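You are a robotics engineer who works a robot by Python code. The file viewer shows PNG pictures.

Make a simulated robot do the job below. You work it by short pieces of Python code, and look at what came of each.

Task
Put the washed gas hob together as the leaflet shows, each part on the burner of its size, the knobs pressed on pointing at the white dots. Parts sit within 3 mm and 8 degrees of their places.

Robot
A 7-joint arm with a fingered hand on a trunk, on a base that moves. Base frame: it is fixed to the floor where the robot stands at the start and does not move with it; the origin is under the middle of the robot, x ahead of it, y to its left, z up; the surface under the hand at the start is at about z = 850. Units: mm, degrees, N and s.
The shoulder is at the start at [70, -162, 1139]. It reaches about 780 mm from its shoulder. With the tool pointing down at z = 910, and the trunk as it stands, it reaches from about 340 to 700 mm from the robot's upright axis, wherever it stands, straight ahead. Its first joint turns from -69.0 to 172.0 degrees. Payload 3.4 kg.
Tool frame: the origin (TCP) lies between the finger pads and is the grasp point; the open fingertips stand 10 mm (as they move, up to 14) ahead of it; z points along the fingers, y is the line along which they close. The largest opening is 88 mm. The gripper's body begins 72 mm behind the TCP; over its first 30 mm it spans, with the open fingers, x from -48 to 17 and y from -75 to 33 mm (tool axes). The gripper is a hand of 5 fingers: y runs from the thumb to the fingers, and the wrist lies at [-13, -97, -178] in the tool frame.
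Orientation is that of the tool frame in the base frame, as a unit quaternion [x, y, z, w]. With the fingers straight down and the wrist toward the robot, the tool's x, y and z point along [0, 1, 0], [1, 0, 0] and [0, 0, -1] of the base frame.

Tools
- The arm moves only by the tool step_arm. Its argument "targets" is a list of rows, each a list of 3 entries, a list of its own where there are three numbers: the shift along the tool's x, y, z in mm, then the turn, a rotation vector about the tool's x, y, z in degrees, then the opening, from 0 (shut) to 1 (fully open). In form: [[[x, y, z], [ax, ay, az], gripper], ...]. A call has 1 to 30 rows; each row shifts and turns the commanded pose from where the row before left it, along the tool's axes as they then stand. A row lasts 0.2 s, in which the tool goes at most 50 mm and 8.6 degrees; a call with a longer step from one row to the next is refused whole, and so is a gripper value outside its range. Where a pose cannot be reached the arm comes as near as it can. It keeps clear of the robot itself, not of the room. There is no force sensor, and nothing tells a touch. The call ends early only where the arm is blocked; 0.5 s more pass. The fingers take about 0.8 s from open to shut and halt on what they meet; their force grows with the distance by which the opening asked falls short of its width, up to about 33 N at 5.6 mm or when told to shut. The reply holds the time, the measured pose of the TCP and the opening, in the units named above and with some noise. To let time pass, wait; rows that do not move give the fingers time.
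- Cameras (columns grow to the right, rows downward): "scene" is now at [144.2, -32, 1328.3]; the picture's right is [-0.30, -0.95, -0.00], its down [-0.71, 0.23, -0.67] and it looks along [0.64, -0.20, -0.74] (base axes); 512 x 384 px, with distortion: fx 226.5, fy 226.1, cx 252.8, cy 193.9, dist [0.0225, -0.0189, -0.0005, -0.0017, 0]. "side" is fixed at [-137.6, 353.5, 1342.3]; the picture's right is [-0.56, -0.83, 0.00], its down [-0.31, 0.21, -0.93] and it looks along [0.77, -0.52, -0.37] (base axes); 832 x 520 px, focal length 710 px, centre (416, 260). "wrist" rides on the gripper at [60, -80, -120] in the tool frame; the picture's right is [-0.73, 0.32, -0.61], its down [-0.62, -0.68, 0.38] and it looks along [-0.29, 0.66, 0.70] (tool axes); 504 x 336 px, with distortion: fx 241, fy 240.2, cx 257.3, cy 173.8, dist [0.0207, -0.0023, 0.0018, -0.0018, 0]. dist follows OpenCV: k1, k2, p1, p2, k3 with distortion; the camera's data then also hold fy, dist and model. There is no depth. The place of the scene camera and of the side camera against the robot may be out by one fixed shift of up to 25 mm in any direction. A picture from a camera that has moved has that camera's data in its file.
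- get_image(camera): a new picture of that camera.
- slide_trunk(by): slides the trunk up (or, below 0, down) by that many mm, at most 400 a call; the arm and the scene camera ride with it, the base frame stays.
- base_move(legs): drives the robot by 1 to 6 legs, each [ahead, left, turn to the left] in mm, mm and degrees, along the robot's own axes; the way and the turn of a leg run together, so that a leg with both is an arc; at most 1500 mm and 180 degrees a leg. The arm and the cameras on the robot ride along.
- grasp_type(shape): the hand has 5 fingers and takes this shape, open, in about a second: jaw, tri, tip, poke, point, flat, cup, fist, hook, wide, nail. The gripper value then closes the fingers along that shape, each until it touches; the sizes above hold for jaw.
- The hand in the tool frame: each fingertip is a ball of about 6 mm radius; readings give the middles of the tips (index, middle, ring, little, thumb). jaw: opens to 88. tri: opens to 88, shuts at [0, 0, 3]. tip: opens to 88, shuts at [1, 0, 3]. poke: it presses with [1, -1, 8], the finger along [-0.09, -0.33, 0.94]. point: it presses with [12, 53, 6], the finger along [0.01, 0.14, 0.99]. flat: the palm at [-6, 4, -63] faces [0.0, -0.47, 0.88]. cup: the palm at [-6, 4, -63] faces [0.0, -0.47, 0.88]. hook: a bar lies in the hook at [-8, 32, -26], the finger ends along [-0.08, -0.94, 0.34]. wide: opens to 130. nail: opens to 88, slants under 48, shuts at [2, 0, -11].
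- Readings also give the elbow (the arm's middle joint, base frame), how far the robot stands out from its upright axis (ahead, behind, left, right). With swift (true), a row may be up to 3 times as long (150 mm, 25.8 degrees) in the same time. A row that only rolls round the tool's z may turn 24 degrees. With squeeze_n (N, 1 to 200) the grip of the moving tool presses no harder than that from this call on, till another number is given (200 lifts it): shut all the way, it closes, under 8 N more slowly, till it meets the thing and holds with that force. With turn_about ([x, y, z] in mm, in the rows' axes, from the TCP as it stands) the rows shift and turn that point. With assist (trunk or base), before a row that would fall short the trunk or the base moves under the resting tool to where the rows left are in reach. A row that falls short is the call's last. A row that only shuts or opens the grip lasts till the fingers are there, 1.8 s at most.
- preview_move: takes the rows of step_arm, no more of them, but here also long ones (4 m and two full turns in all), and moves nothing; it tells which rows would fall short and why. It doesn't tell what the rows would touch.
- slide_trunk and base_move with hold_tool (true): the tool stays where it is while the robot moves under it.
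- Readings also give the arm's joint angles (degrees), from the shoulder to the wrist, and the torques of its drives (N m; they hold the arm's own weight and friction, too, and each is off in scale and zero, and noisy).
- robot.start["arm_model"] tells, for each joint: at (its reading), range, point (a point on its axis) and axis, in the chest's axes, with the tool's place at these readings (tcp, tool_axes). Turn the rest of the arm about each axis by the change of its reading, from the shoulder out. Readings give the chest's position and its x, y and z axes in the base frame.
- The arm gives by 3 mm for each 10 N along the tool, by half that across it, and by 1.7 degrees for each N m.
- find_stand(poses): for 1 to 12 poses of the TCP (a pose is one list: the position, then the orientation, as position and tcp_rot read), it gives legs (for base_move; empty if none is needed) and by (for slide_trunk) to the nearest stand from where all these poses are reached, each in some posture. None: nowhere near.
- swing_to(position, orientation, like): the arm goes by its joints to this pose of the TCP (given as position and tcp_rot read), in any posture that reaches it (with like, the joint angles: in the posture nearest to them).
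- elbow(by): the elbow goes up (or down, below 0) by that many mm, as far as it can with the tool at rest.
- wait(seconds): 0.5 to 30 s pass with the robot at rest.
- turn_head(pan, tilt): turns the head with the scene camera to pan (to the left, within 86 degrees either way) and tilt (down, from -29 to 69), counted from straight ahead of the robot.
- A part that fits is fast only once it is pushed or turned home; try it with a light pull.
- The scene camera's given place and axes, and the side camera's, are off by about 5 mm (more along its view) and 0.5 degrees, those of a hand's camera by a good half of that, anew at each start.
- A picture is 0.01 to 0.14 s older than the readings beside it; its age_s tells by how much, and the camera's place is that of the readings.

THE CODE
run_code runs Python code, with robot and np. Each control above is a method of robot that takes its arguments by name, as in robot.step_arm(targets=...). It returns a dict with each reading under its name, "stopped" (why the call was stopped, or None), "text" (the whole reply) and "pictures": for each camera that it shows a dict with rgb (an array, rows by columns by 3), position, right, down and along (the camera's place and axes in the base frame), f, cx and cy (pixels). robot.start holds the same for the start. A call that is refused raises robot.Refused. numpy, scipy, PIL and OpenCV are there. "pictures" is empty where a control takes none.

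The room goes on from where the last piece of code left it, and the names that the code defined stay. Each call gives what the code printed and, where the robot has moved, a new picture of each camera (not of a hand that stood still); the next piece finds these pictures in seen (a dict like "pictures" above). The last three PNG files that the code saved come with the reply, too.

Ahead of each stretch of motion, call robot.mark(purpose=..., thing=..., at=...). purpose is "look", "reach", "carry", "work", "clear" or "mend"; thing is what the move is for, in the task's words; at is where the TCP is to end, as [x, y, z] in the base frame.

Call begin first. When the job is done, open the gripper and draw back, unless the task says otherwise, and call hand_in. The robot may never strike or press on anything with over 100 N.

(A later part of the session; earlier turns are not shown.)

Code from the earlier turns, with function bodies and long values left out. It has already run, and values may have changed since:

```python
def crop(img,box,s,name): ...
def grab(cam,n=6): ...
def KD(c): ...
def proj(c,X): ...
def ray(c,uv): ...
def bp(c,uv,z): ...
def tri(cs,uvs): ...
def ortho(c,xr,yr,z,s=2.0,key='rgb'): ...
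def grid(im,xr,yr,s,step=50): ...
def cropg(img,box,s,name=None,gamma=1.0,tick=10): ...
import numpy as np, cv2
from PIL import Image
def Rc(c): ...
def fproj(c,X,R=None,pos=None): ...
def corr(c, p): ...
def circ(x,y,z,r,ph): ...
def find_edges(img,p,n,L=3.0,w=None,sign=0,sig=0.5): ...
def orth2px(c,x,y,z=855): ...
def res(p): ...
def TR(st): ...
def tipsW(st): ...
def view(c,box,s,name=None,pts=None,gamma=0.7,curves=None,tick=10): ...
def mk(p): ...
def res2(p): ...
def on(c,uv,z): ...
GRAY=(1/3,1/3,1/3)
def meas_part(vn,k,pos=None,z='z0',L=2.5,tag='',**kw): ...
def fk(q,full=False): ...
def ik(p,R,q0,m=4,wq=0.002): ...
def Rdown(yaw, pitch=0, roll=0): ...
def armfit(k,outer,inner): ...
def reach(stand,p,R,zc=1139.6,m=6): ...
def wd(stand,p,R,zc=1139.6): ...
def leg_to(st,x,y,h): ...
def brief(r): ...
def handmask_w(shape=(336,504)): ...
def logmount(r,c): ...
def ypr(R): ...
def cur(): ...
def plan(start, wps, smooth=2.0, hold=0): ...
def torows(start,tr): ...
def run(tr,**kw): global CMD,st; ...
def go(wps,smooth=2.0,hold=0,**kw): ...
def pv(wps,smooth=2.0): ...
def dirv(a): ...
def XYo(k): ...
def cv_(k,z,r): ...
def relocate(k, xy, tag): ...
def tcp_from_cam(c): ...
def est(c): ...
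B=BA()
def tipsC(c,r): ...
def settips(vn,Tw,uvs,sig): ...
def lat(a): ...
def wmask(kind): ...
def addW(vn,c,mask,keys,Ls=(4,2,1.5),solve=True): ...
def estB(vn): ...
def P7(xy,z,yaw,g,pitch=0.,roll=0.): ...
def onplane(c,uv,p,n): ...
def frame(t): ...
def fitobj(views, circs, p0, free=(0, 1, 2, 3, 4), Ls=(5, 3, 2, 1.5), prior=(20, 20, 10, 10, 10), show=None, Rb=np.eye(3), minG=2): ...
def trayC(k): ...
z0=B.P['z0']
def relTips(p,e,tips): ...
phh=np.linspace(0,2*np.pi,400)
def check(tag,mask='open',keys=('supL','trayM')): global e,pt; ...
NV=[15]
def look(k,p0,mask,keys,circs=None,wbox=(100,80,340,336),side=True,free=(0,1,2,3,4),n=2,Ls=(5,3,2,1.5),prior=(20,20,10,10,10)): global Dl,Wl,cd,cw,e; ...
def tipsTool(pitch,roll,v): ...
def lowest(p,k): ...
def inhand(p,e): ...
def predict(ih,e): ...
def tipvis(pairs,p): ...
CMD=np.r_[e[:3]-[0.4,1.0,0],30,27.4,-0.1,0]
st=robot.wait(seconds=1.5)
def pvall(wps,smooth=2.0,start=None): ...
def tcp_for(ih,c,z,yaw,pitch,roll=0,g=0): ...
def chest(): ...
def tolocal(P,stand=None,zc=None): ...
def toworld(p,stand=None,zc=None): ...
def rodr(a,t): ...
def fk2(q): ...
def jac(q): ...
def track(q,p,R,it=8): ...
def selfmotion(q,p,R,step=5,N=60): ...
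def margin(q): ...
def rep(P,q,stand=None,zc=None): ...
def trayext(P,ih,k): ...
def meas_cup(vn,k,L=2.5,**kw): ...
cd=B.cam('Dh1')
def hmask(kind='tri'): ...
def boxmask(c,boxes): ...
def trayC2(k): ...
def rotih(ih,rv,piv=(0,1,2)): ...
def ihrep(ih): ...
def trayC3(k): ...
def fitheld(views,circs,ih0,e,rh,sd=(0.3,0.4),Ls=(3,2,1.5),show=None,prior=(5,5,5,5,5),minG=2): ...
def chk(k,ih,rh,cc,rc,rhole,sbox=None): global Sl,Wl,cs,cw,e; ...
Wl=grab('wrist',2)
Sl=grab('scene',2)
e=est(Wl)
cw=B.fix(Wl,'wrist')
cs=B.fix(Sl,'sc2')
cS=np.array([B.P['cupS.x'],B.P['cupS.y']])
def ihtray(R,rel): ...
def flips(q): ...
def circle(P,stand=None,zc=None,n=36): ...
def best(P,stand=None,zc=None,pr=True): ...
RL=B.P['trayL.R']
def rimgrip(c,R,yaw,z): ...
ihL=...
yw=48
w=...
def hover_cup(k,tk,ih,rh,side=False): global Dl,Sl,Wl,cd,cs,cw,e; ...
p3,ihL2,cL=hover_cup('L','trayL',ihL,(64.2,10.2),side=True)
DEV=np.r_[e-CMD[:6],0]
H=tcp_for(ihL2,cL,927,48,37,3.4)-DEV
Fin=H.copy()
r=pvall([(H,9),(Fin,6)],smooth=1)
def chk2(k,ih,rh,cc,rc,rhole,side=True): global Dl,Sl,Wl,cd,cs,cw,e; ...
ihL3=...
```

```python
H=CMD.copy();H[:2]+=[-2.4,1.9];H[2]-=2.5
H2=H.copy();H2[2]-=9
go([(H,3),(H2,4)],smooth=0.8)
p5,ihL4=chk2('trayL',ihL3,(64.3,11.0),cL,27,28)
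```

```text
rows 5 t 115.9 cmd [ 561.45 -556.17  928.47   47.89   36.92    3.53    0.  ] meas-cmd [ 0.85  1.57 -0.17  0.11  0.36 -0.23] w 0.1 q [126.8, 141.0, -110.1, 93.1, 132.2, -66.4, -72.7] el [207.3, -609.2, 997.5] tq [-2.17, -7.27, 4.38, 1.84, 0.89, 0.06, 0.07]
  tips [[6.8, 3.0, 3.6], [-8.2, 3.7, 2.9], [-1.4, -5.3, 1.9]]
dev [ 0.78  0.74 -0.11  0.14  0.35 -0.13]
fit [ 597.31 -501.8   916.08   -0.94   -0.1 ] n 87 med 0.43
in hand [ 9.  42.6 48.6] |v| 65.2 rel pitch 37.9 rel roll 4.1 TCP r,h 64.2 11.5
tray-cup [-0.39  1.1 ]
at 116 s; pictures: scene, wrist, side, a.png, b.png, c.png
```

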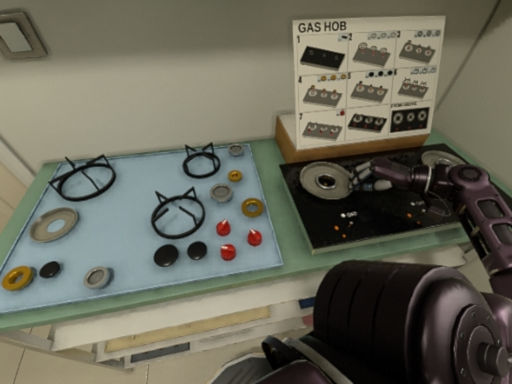

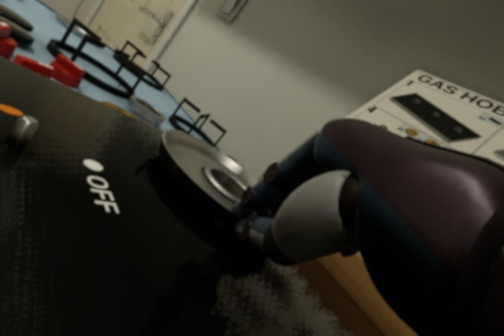

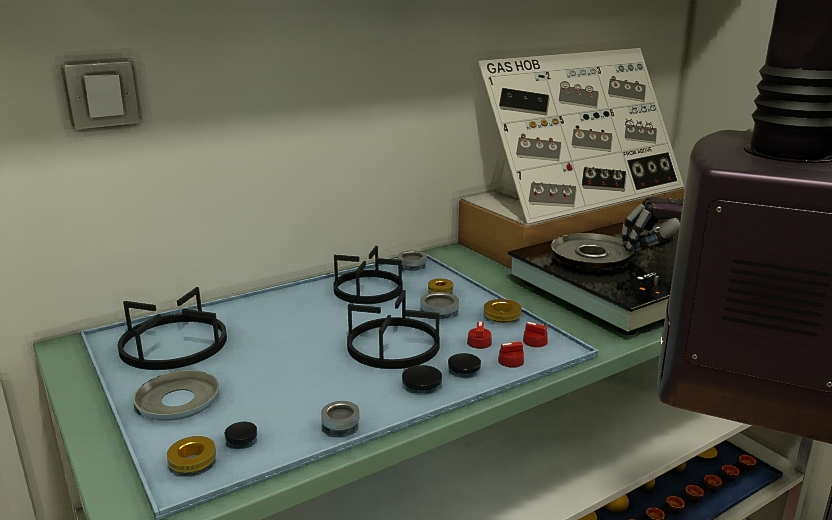

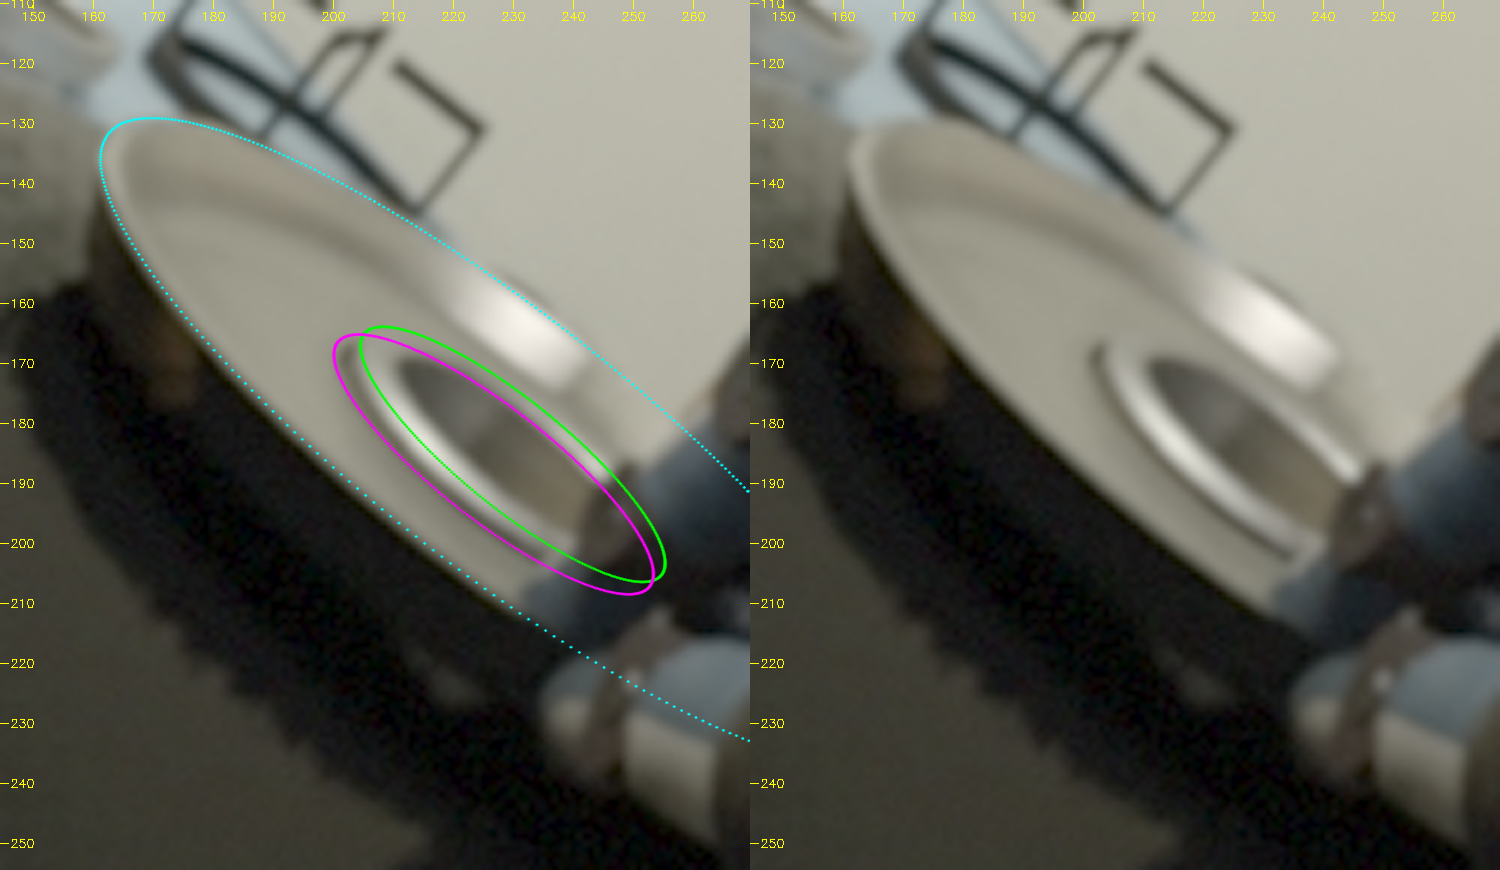

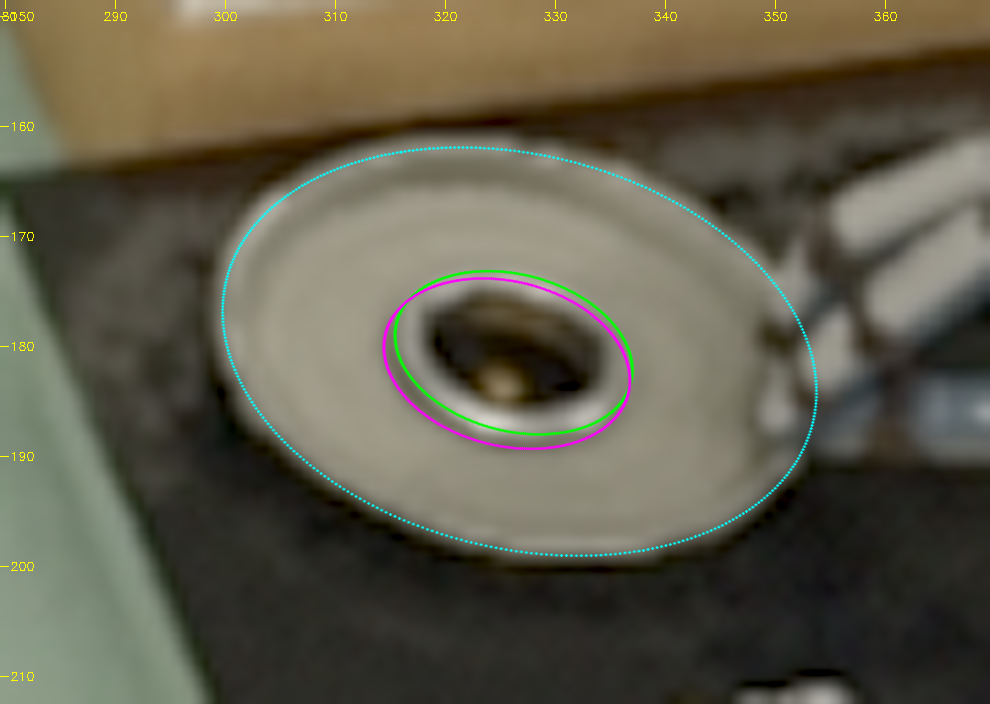

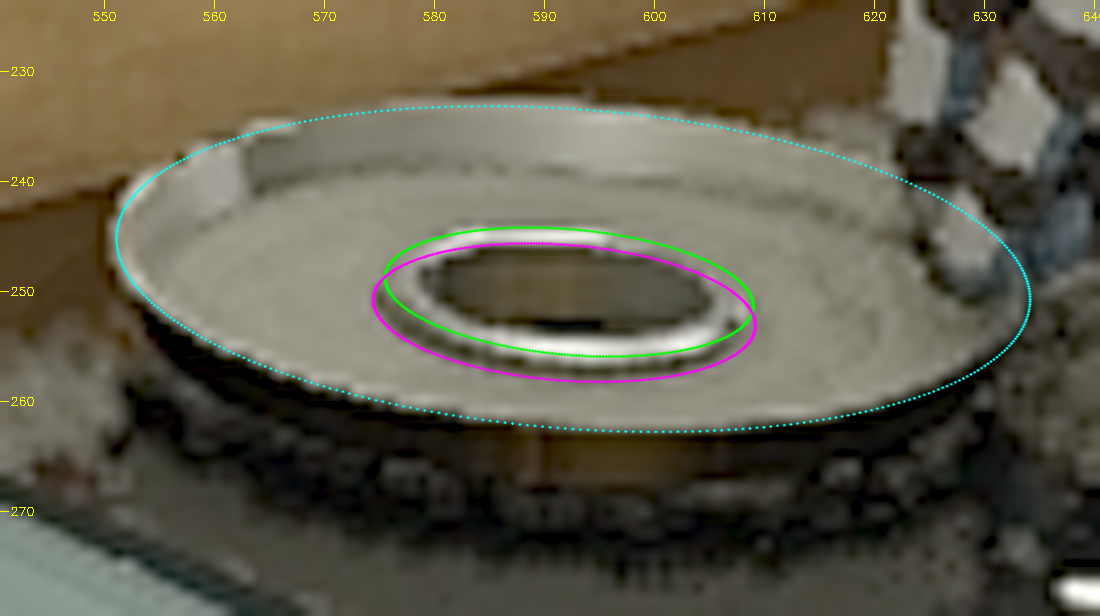

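```python
H=CMD.copy();H[2]-=6.5;H[:2]+=[0.3,-0.6]
go([(H,4)],smooth=0.5)
robot.mark(purpose='clear',thing='large drip tray',at=list(H[:3]+[0,0,45]))
O=H.copy();O[6]=0.16;O[2]+=1.5
U=O.copy();U[2]+=20;U[6]=0.2;U[4]=35
U2=U.copy();U2[2]+=35;U2[4]=24;U2[5]=0;U2[:2]+=[8,18];U2[6]=0.22
run(np.vstack([[O,O],plan(O,[(U,10),(U2,25)],1.0)]))
print([l for l in st['text'].split('\n') if 'reach' in l])
Wl=grab('wrist',2);Sl=grab('scene',2);Dl=grab('side',2);e=est(Wl);cw=B.fix(Wl,'wrist');cs=B.fix(Sl,'sc2');cd=B.fix(Dl,'side')
p=fitobj([(cw,wmask('shut'),.4),(cs,None,.5),(cd,None,.5)],[(B.P['ht'],RL,'all',GRAY,-1)],np.r_[cL,909,0,0],Ls=(4,3,2,1.5),show=[((100,120,330,336),4,'a.png')])
print(p[:2]-cL)
tS=np.array([B.P['trayS.x'],B.P['trayS.y']]);RS=B.P['trayS.R']
A=rimgrip(tS,RS,48,z0+40)
wS=[(P7((605,-420),1000,45,0.22,10),40),(P7((645,-200),985,45,0.22,6),48),(P7((622,70),950,48,0.22,8),48),(A,28)]
r=pvall(wS+[(rimgrip(tS,RS,48,z0+5),20)])
```

```text
rows 3 t 116.9 cmd [ 561.75 -556.77  921.97   47.89   36.92    3.53    0.  ] meas-cmd [ 2.15  1.77 -0.47  0.15  0.32 -0.13] w 0.1 q [127.5, 141.0, -111.0, 92.0, 132.1, -66.7, -73.6] el [206.3, -609.1, 996.1] tq [-2.29, -7.36, 4.49, 2.19, 0.85, 0.18, 0.06]
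  tips [[6.8, 3.0, 3.6], [-8.2, 3.7, 2.9], [-1.4, -5.3, 1.9]]
rows 7 t 118.6 cmd [ 569.75 -538.77  978.47   47.89   24.      0.      0.22] meas-cmd [ 0.75  2.17  0.63  0.26  0.13 -0.05] w 17.2 q [113.0, 134.1, -99.3, 104.5, 124.1, -61.2, -56.3] el [214.9, -634.7, 1058.4] tq [-2.09, -5.39, 4.65, 1.15, 0.59, 0.21, 0.04]
  tips [[7.1, 15.5, 3.5], [-7.2, 14.6, 3.0], [0.0, -15.6, 2.8]]
[]
fit [ 598.34 -503.49  908.4     0.21   -0.56] n 292 med 0.58 sd [0.22 0.17 0.19 0.16 0.19]
[ 0.64 -0.59]
21 rows; k 1 | every row is in reach
fingertips at the last pose, as now bent (base frame): [[618.0, 157.0, 861.0], [629.0, 147.0, 861.0], [620.0, 117.0, 908.0], [626.0, 110.0, 912.0], [603.0, 129.0, 857.0]]
at 119 s; pictures: scene, wrist, side, a.png
```

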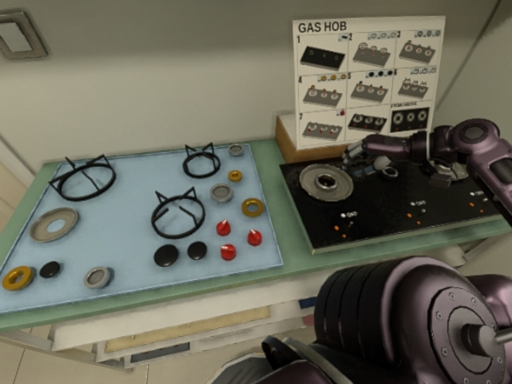

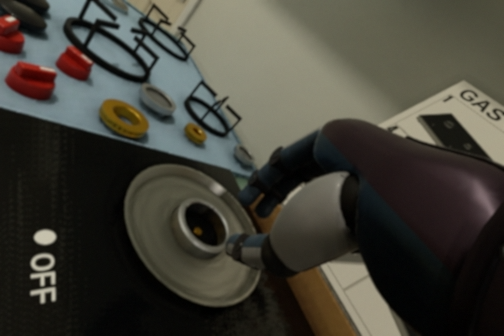

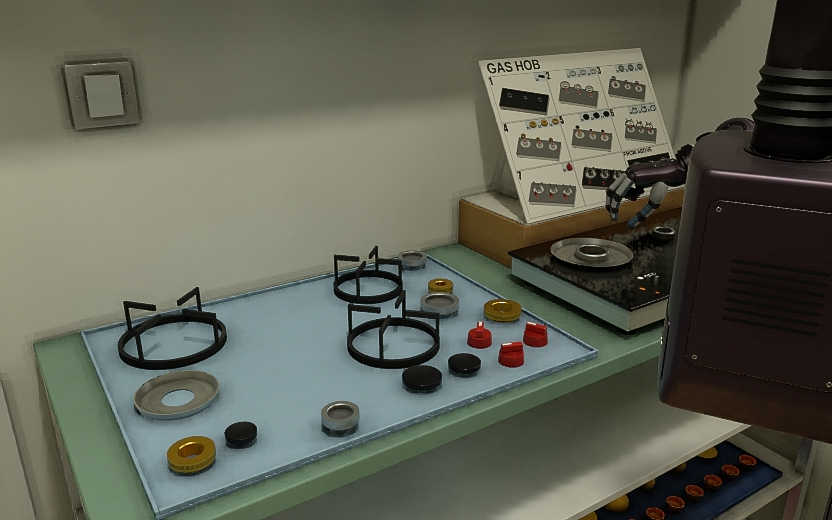

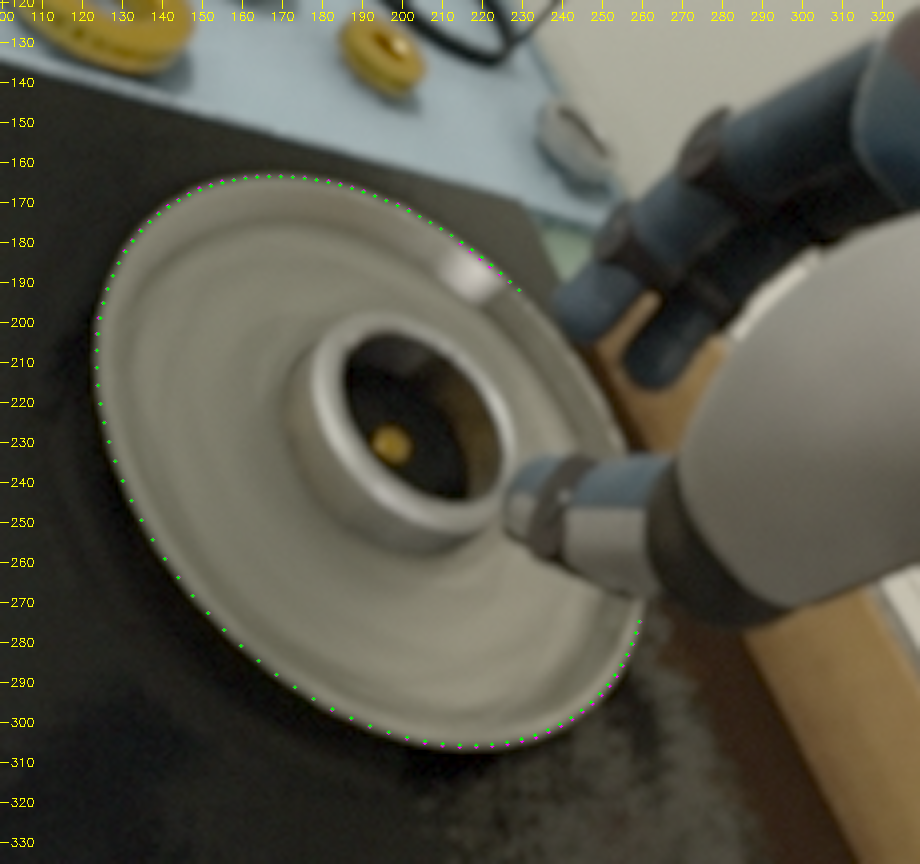

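```python
robot.mark(purpose='reach',thing='small drip tray',at=list(rimgrip(tS,RS,48,z0+10)[:3]))
go(wS,smooth=2.0)
print([l for l in st['text'].split('\n') if 'reach' in l])
pS=look('trayS',np.r_[tS,z0,0,0],'shut',['crownM','capS','supL'],wbox=(140,90,340,300))
print(pS[:2]-tS,RS)
```

```text
rows 19 t 123.6 cmd [613.66 138.83 895.54  48.     8.    -0.1    0.22] meas-cmd [-0.06  2.37  1.16  0.2   0.05  0.23] w 17.2 q [80.7, 12.0, -91.4, 75.1, 44.5, -55.8, 59.0] el [531.1, -218.2, 1090.7] tq [14.32, -0.93, 4.6, 0.49, -0.24, 0.28, 0.06]
  tips [[7.1, 15.5, 3.5], [-8.8, 14.5, 2.1], [0.0, -15.6, 2.8]]
[]
W44 pose [614.24 140.08 897.42  48.14   8.09   0.03] dev [0.59 1.25 1.88 0.14 0.09 0.13] raw dev [1.4  0.6  1.64 0.06 0.08 0.16]
fit [646.21 175.65 856.09  -0.04   0.11] n 255 med 0.25 sd [0.16 0.09 0.13 0.18 0.13]
part in tool [-0.1  41.53 47.65]
r,h: [(32.9, 40.0), (34.4, 41.2), (64.6, 86.8), (68.6, 92.2), (62.9, 36.3)]
[-0.3  0.1] 50.85970368431475
at 124 s; pictures: scene, wrist, side, a.png, b.png
```

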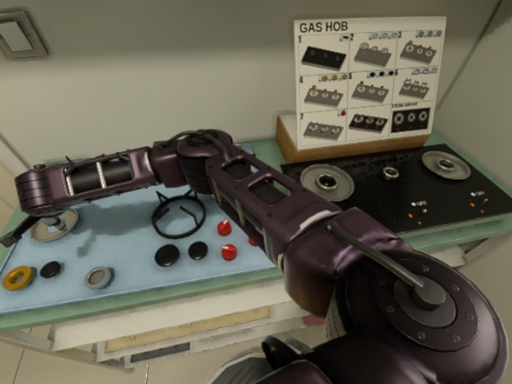

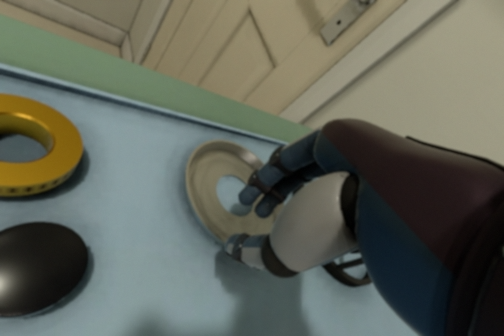

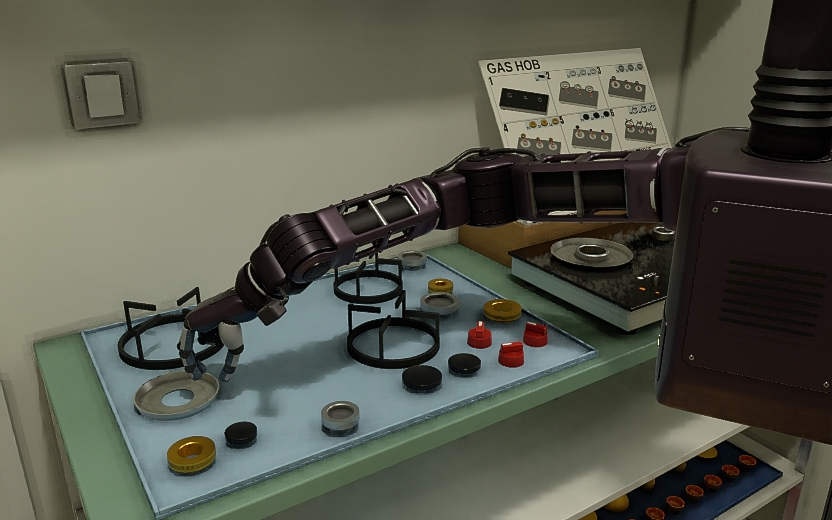

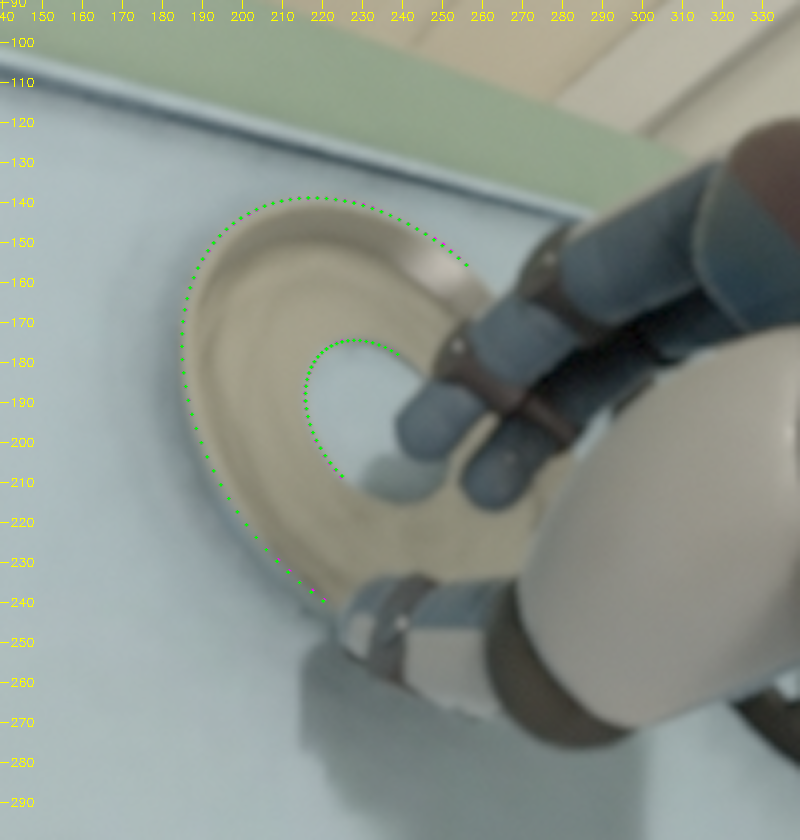

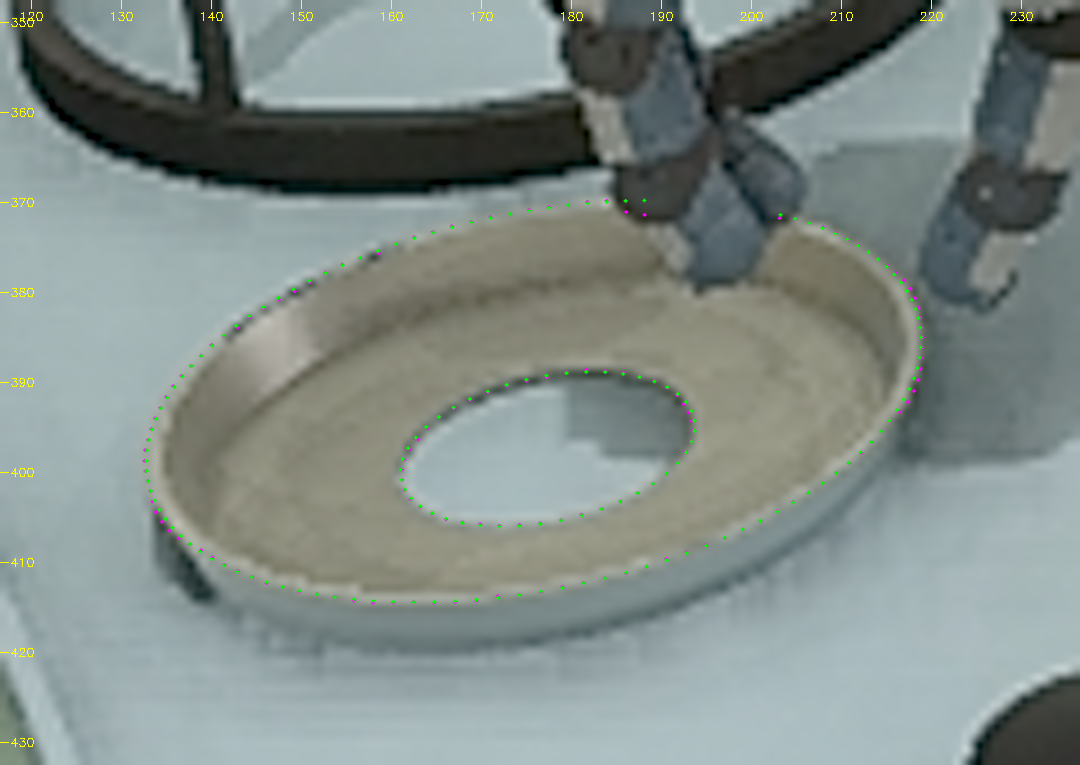

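```python
G=rimgrip(pS[:2],RS-0.7,48,z0+5.0)
A=G.copy();A[2]=z0+18
G2=G.copy();G2[6]=0
U=G2.copy();U[2]=z0+12;U[4]=11
U2=G2.copy();U2[2]=z0+28;U2[4]=23
U3=U2.copy();U3[2]=z0+50;U3[4]=24
r=pvall([(A,12),(G,6),(U,6),(U2,5),(U3,10)],smooth=1.0)
if 'every row' in r['text']:
    go([(A,12),(G,6)],smooth=1.0,hold=1)
    run(np.array([G2,G2]))
    robot.mark(purpose='carry',thing='small drip tray',at=[548,-700,920])
    go([(U,6),(U2,5),(U3,10)],smooth=1.0)
    g0=predict(rotih(ihtray(RS,37),[0,0,-6]),cur())
    p2=look('trayS',g0,'shut',['crownM','capS','supL'],wbox=(140,90,340,300),Ls=(10,8,5,3,2,1.5))
    lowest(p2,'trayS');ihS=inhand(p2,e);ihrep(ihS)
```

```text
12 rows; k 1 | every row is in reach
fingertips at the last pose, as now bent (base frame): [[618.0, 157.0, 910.0], [629.0, 147.0, 911.0], [613.0, 109.0, 948.0], [617.0, 101.0, 952.0], [605.0, 132.0, 898.0]]
rows 7 t 125.0 cmd [613.82 139.45 860.54  48.     8.    -0.1    0.22] meas-cmd [-1.12  1.15  6.16  0.2   0.05  0.23] w 18.4 q [78.6, 11.0, -93.8, 72.6, 42.4, -52.4, 60.8] el [525.5, -214.8, 1074.3] tq [10.45, -1.16, 1.72, 0.05, 0.15, -0.22, -0.06]
  tips [[7.1, 15.5, 3.5], [-8.8, 14.5, 2.1], [0.4, -14.6, 2.1]]
rows 2 t 126.6 cmd [613.82 139.45 860.54  48.     8.    -0.1    0.  ] meas-cmd [ 1.48  2.65  5.96 -0.05  0.78  0.28] w 0.0 q [78.4, 11.1, -93.8, 72.7, 41.5, -52.0, 61.3] el [522.9, -215.0, 1073.9] tq [8.6, -0.88, 1.46, 1.13, 0.68, -0.53, -0.04]
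  tips [[6.6, 3.1, 3.5], [-8.0, 3.7, 1.5], [0.7, -7.1, 1.7]]
rows 8 t 128.6 cmd [613.82 139.45 905.54  48.    24.    -0.1    0.  ] meas-cmd [-0.92  1.95  3.46 -0.04  0.07  0.2 ] w 0.0 q [75.7, 17.1, -90.5, 87.1, 18.3, -55.1, 75.2] el [534.9, -245.3, 1061.0] tq [14.49, -1.71, 5.16, 0.96, -0.43, 0.16, 0.04]
  tips [[6.6, 3.1, 3.5], [-6.4, 4.8, 4.2], [-1.7, -4.6, 1.4]]
W45 pose [613.78 140.8  907.54  47.88  24.19  -0.05] dev [-0.04  1.35  2.   -0.12  0.19  0.05] raw dev [ 0.27  2.    0.81 -0.1   0.16  0.09]
fit [640.93 176.51 889.46  -8.34   5.17] n 227 med 0.63 sd [0.24 0.13 0.17 0.19 0.13]
part in tool [ 3.83 33.36 34.8 ]
r,h: [(42.6, 9.2), (42.1, 9.2), (85.4, 53.5), (92.0, 55.4), (50.5, 6.4)]
lowest foot z 881.6 tilt 9.8 about lat 9.7 about dir -1.7
in hand [ 3.8 33.4 34.8] |v| 48.4 rel pitch 33.8 rel roll 1.7 TCP r,h 47.3 10.2
at 129 s; pictures: scene, wrist, side, a.png, b.png
```

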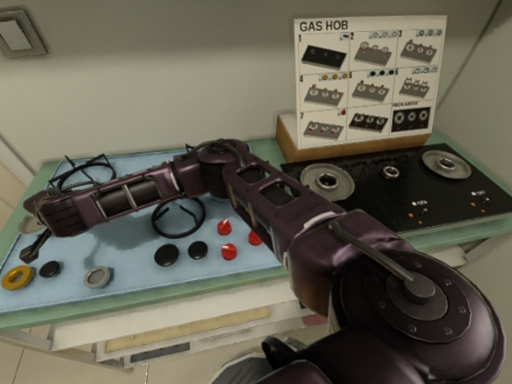

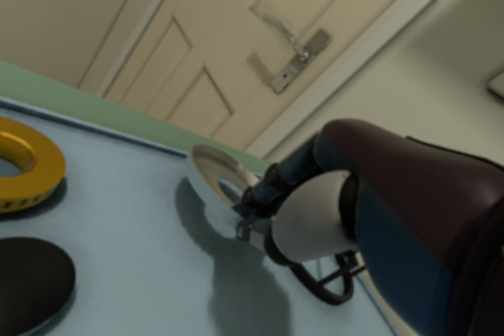

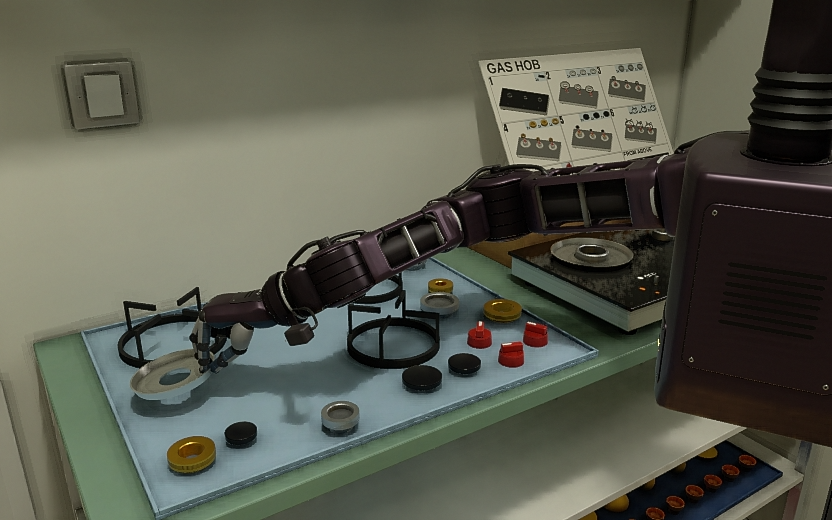

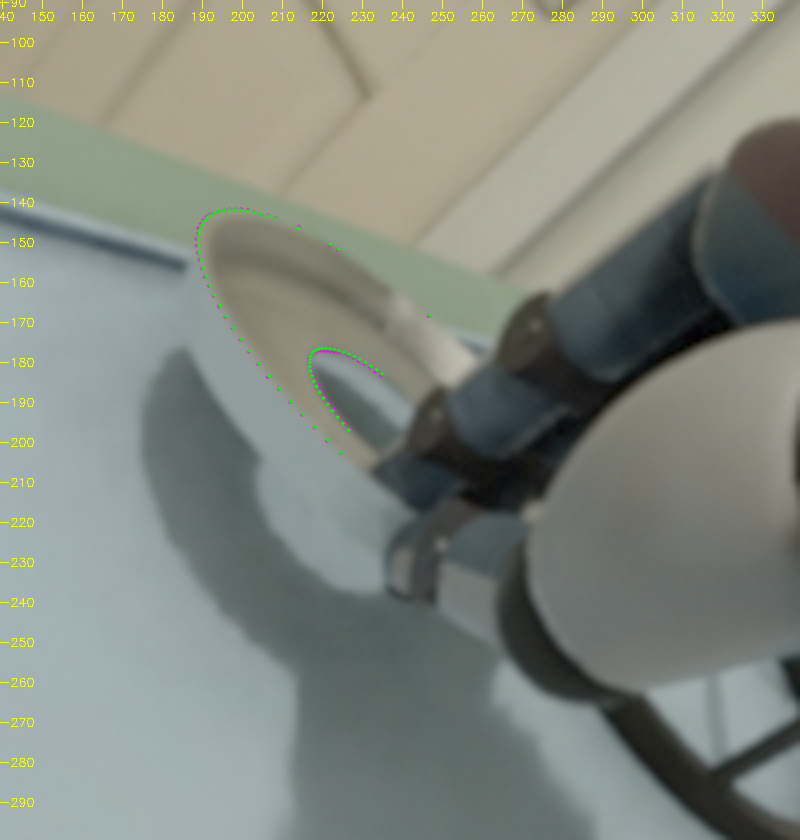

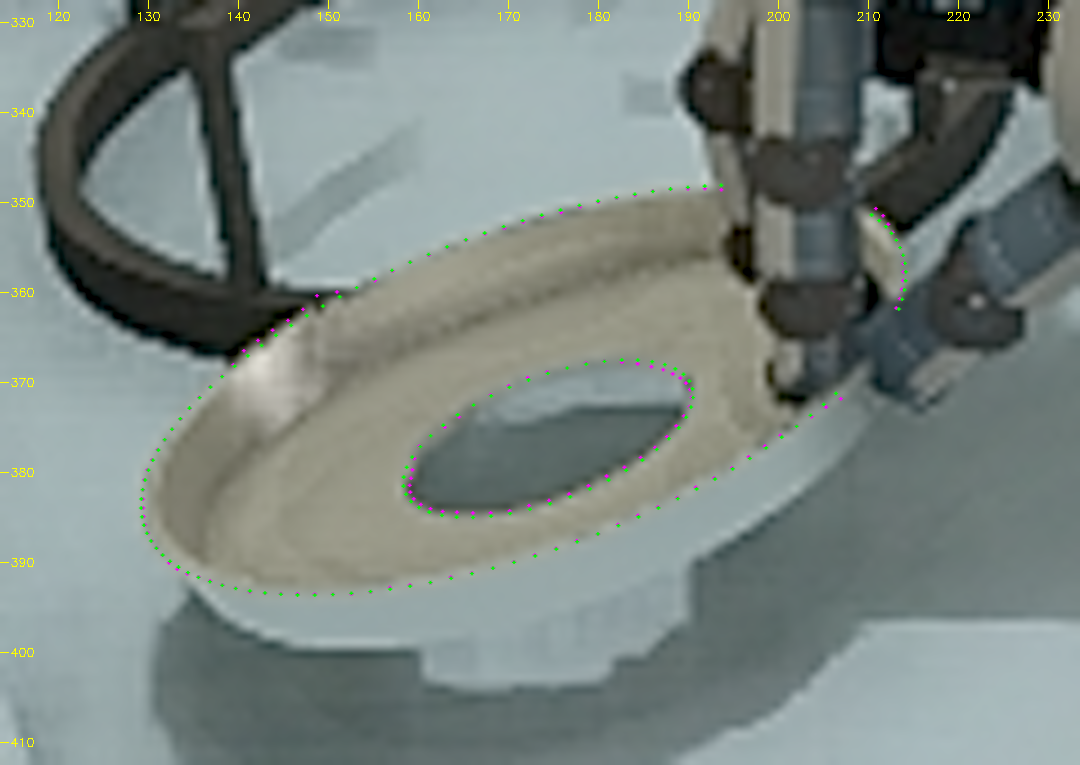

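```python
DEV=np.array([0.9,0.8,-0.4,0.05,0.1,0.1,0])
yw=22
H=tcp_for(ihS,cS,955,yw,32,1.7)-DEV;Fin=H.copy();Fin[2]-=47
w=[(P7((616,110),965,48,0,22),26),(P7((640,-180),990,46,0,16),46),(P7((600,-420),1000,46,0,15),46),(P7((562,-640),992,27,0,24,1),40),(H,24)]
r=pvall(w+[(Fin,20)]);print(H,[tuple(map(int,trayext(P,ihS,'trayS'))) for P in plan(CMD,w)])
C=circle(Fin);C=C[(C[:,1]>90)&(C[:,7]>-3)];print(C.round())
if 'every row' in r['text']:
    go(w,smooth=2.0)
    p3,ihS2,cS=hover_cup('S','trayS',ihS,(47.6,10.4),side=False)
```

```text
28 rows; k 1 | every row is in reach
fingertips at the last pose, as now bent (base frame): [[554.0, -695.0, 918.0], [561.0, -707.0, 918.0], [531.0, -736.0, 963.0], [532.0, -746.0, 966.0], [549.0, -705.0, 916.0]]
[ 551.8  -704.88  967.11   21.95   31.9     1.6     0.  ] [(885, 999), (901, 999), (922, 999), (935, 999), (939, 999), (942, 999), (944, 999), (946, 999), (949, 999), (951, 999), (953, 999), (955, 999), (956, 999), (958, 999), (959, 999), (961, 35), (962, 37), (963, 42), (964, 47), (965, 52), (965, 55), (962, 56), (958, 55), (955, 55), (954, 55)]
[[  68.  125. -123.   75. -143.  -54. -126.   21.  248. -642. 1184.]
 [  76.  128. -121.   75. -155.  -51. -119.    9.  229. -644. 1167.]
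 [  99.  136. -113.   75.  165.  -49.  -94.   -1.  192. -638. 1099.]
 [ 106.  138. -109.   75.  153.  -51.  -86.    9.  188. -633. 1074.]
 [ 113.  139. -106.   75.  141.  -55.  -79.    8.  187. -626. 1049.]
 [ 120.  141. -102.   75.  131.  -59.  -73.    6.  192. -618. 1025.]
 [ 127.  142.  -98.   75.  121.  -65.  -69.    5.  200. -609. 1002.]
 [ 134.  142.  -94.   75.  112.  -71.  -66.    5.  212. -599.  981.]
 [ 141.  143.  -90.   75.  104.  -77.  -64.    4.  228. -590.  963.]
 [ 148.  142.  -86.   75.   96.  -83.  -63.   -2.  247. -579.  948.]
 [  15.  110. -117.   75.  -98.  -82. -144.   -1.  367. -612. 1215.]
 [  29.  113. -122.   75. -105.  -76. -142.    5.  342. -620. 1217.]
 [  40.  116. -124.   75. -114.  -70. -140.   11.  317. -628. 1215.]
 [  51.  119. -125.   75. -123.  -64. -137.   17.  293. -634. 1209.]
 [  60.  122. -124.   75. -132.  -59. -132.   22.  270. -639. 1199.]]
rows 25 t 134.1 cmd [ 551.8  -704.88  967.11   21.95   31.9     1.6     0.  ] meas-cmd [ 0.3   0.68 -1.41  0.15  0.2   0.04] w 0.0 q [117.0, 140.8, -94.5, 80.4, 127.2, -60.9, -64.7] el [186.5, -624.1, 1035.6] tq [-4.72, -6.88, 4.76, 1.62, 0.72, 0.18, 0.06]
  tips [[6.9, 2.1, 3.4], [-6.5, 3.8, 2.1], [-0.2, -6.1, 2.0]]
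zc=920.8(0.4) cupS.x=594.8(0.5) cupS.y=-683.0(0.4) cupS.R=19.6(0.1) cupS.r=13.1(0.1) vH46.0=0.01(0.39) vH46.1=-0.27(0.40) vH46.2=-0.01(0.57) vH46.3=0.02(0.07) vH46.4=0.00(0.07) vH46.5=0.00(0.08)
dev [ 0.03 -0.64 -0.32  0.17  0.31  0.07] raw [-0.02 -0.85 -0.56  0.16  0.3   0.08]
fit [ 593.35 -683.71  953.17   -1.27    2.5 ] n 102 med 0.91
in hand [ 4.2 32.2 36.5] |v| 48.8 rel pitch 35.0 rel roll 1.9 TCP r,h 47.5 11.3
tray-cup [-1.49 -0.68]
at 134 s; pictures: scene, wrist, side, a.png, b.png
```

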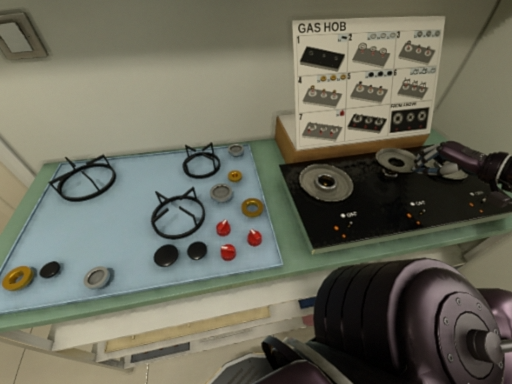

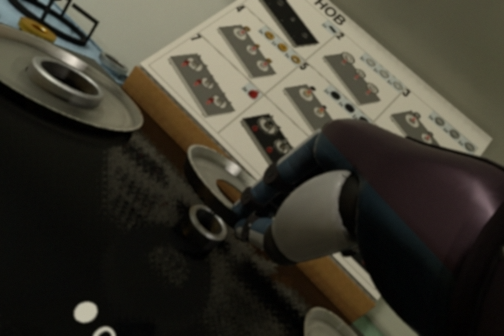

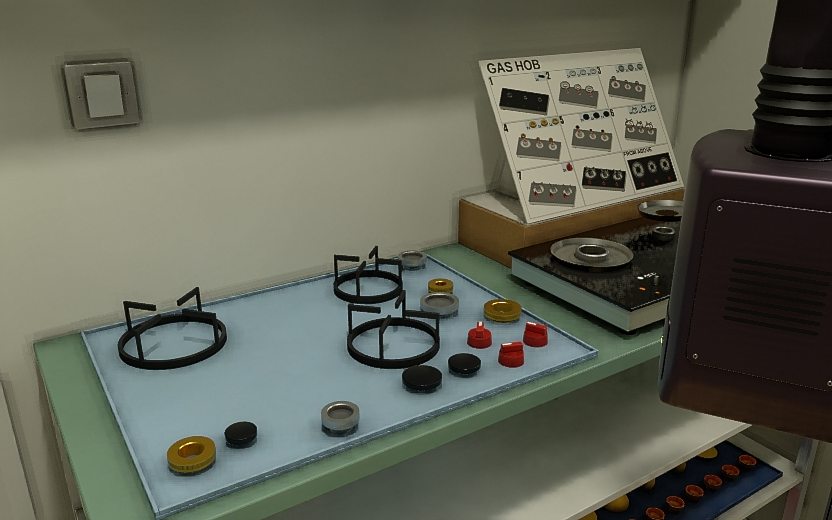

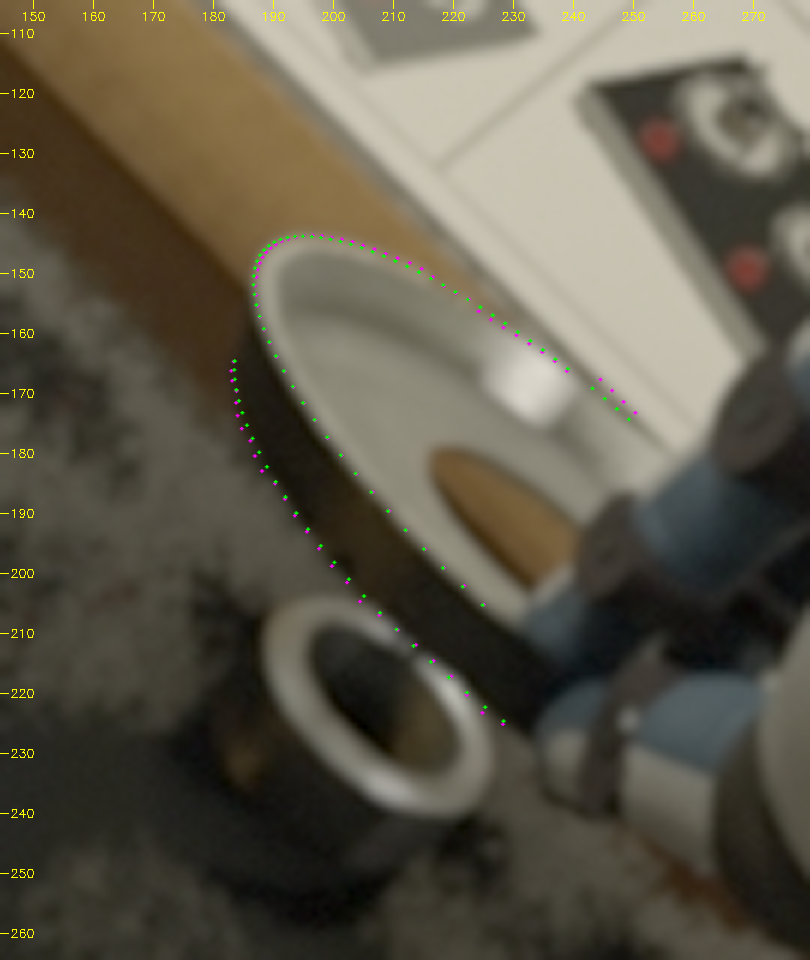

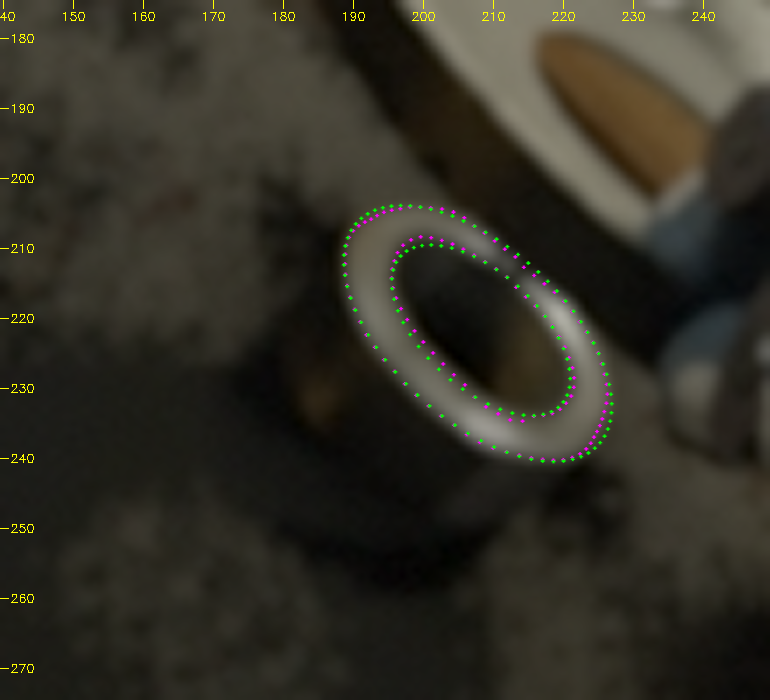

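```python
DEV=np.r_[e-CMD[:6],0]
H=tcp_for(ihS2,cS,925,22,33.5,1.9)-DEV
Fin=H.copy();Fin[2]-=17
r=pvall([(H,9),(Fin,6)],smooth=1)
if 'every row' in r['text']:
    go([(H,9)],smooth=1.0)
    p4,ihS3=chk2('trayS',ihS2,(47.5,10.9),cS,19,20)
```

```text
8 rows; k 1 | every row is in reach
fingertips at the last pose, as now bent (base frame): [[554.0, -695.0, 919.0], [561.0, -707.0, 920.0], [532.0, -736.0, 964.0], [532.0, -747.0, 967.0], [550.0, -704.0, 915.0]]
rows 5 t 136.4 cmd [ 552.98 -704.24  937.88   21.83   33.19    1.83    0.  ] meas-cmd [ 1.22  0.64  0.42  0.01 -0.09  0.13] w 0.0 q [121.4, 141.8, -98.4, 78.4, 126.7, -60.6, -68.4] el [186.7, -618.3, 1019.7] tq [-3.82, -7.67, 4.48, 2.17, 0.73, 0.2, 0.07]
  tips [[6.9, 2.1, 3.4], [-6.5, 3.8, 2.1], [-0.2, -6.1, 2.0]]
dev [ 1.02  0.42  0.34  0.08 -0.04  0.06]
fit [ 595.81 -682.22  925.58   -0.87    1.63] n 95 med 0.42
in hand [ 4.  32.2 36.3] |v| 48.7 rel pitch 35.0 rel roll 2.1 TCP r,h 47.4 11.1
tray-cup [0.97 0.81]
at 136 s; pictures: scene, wrist, side, a.png, b.png, c.png
```

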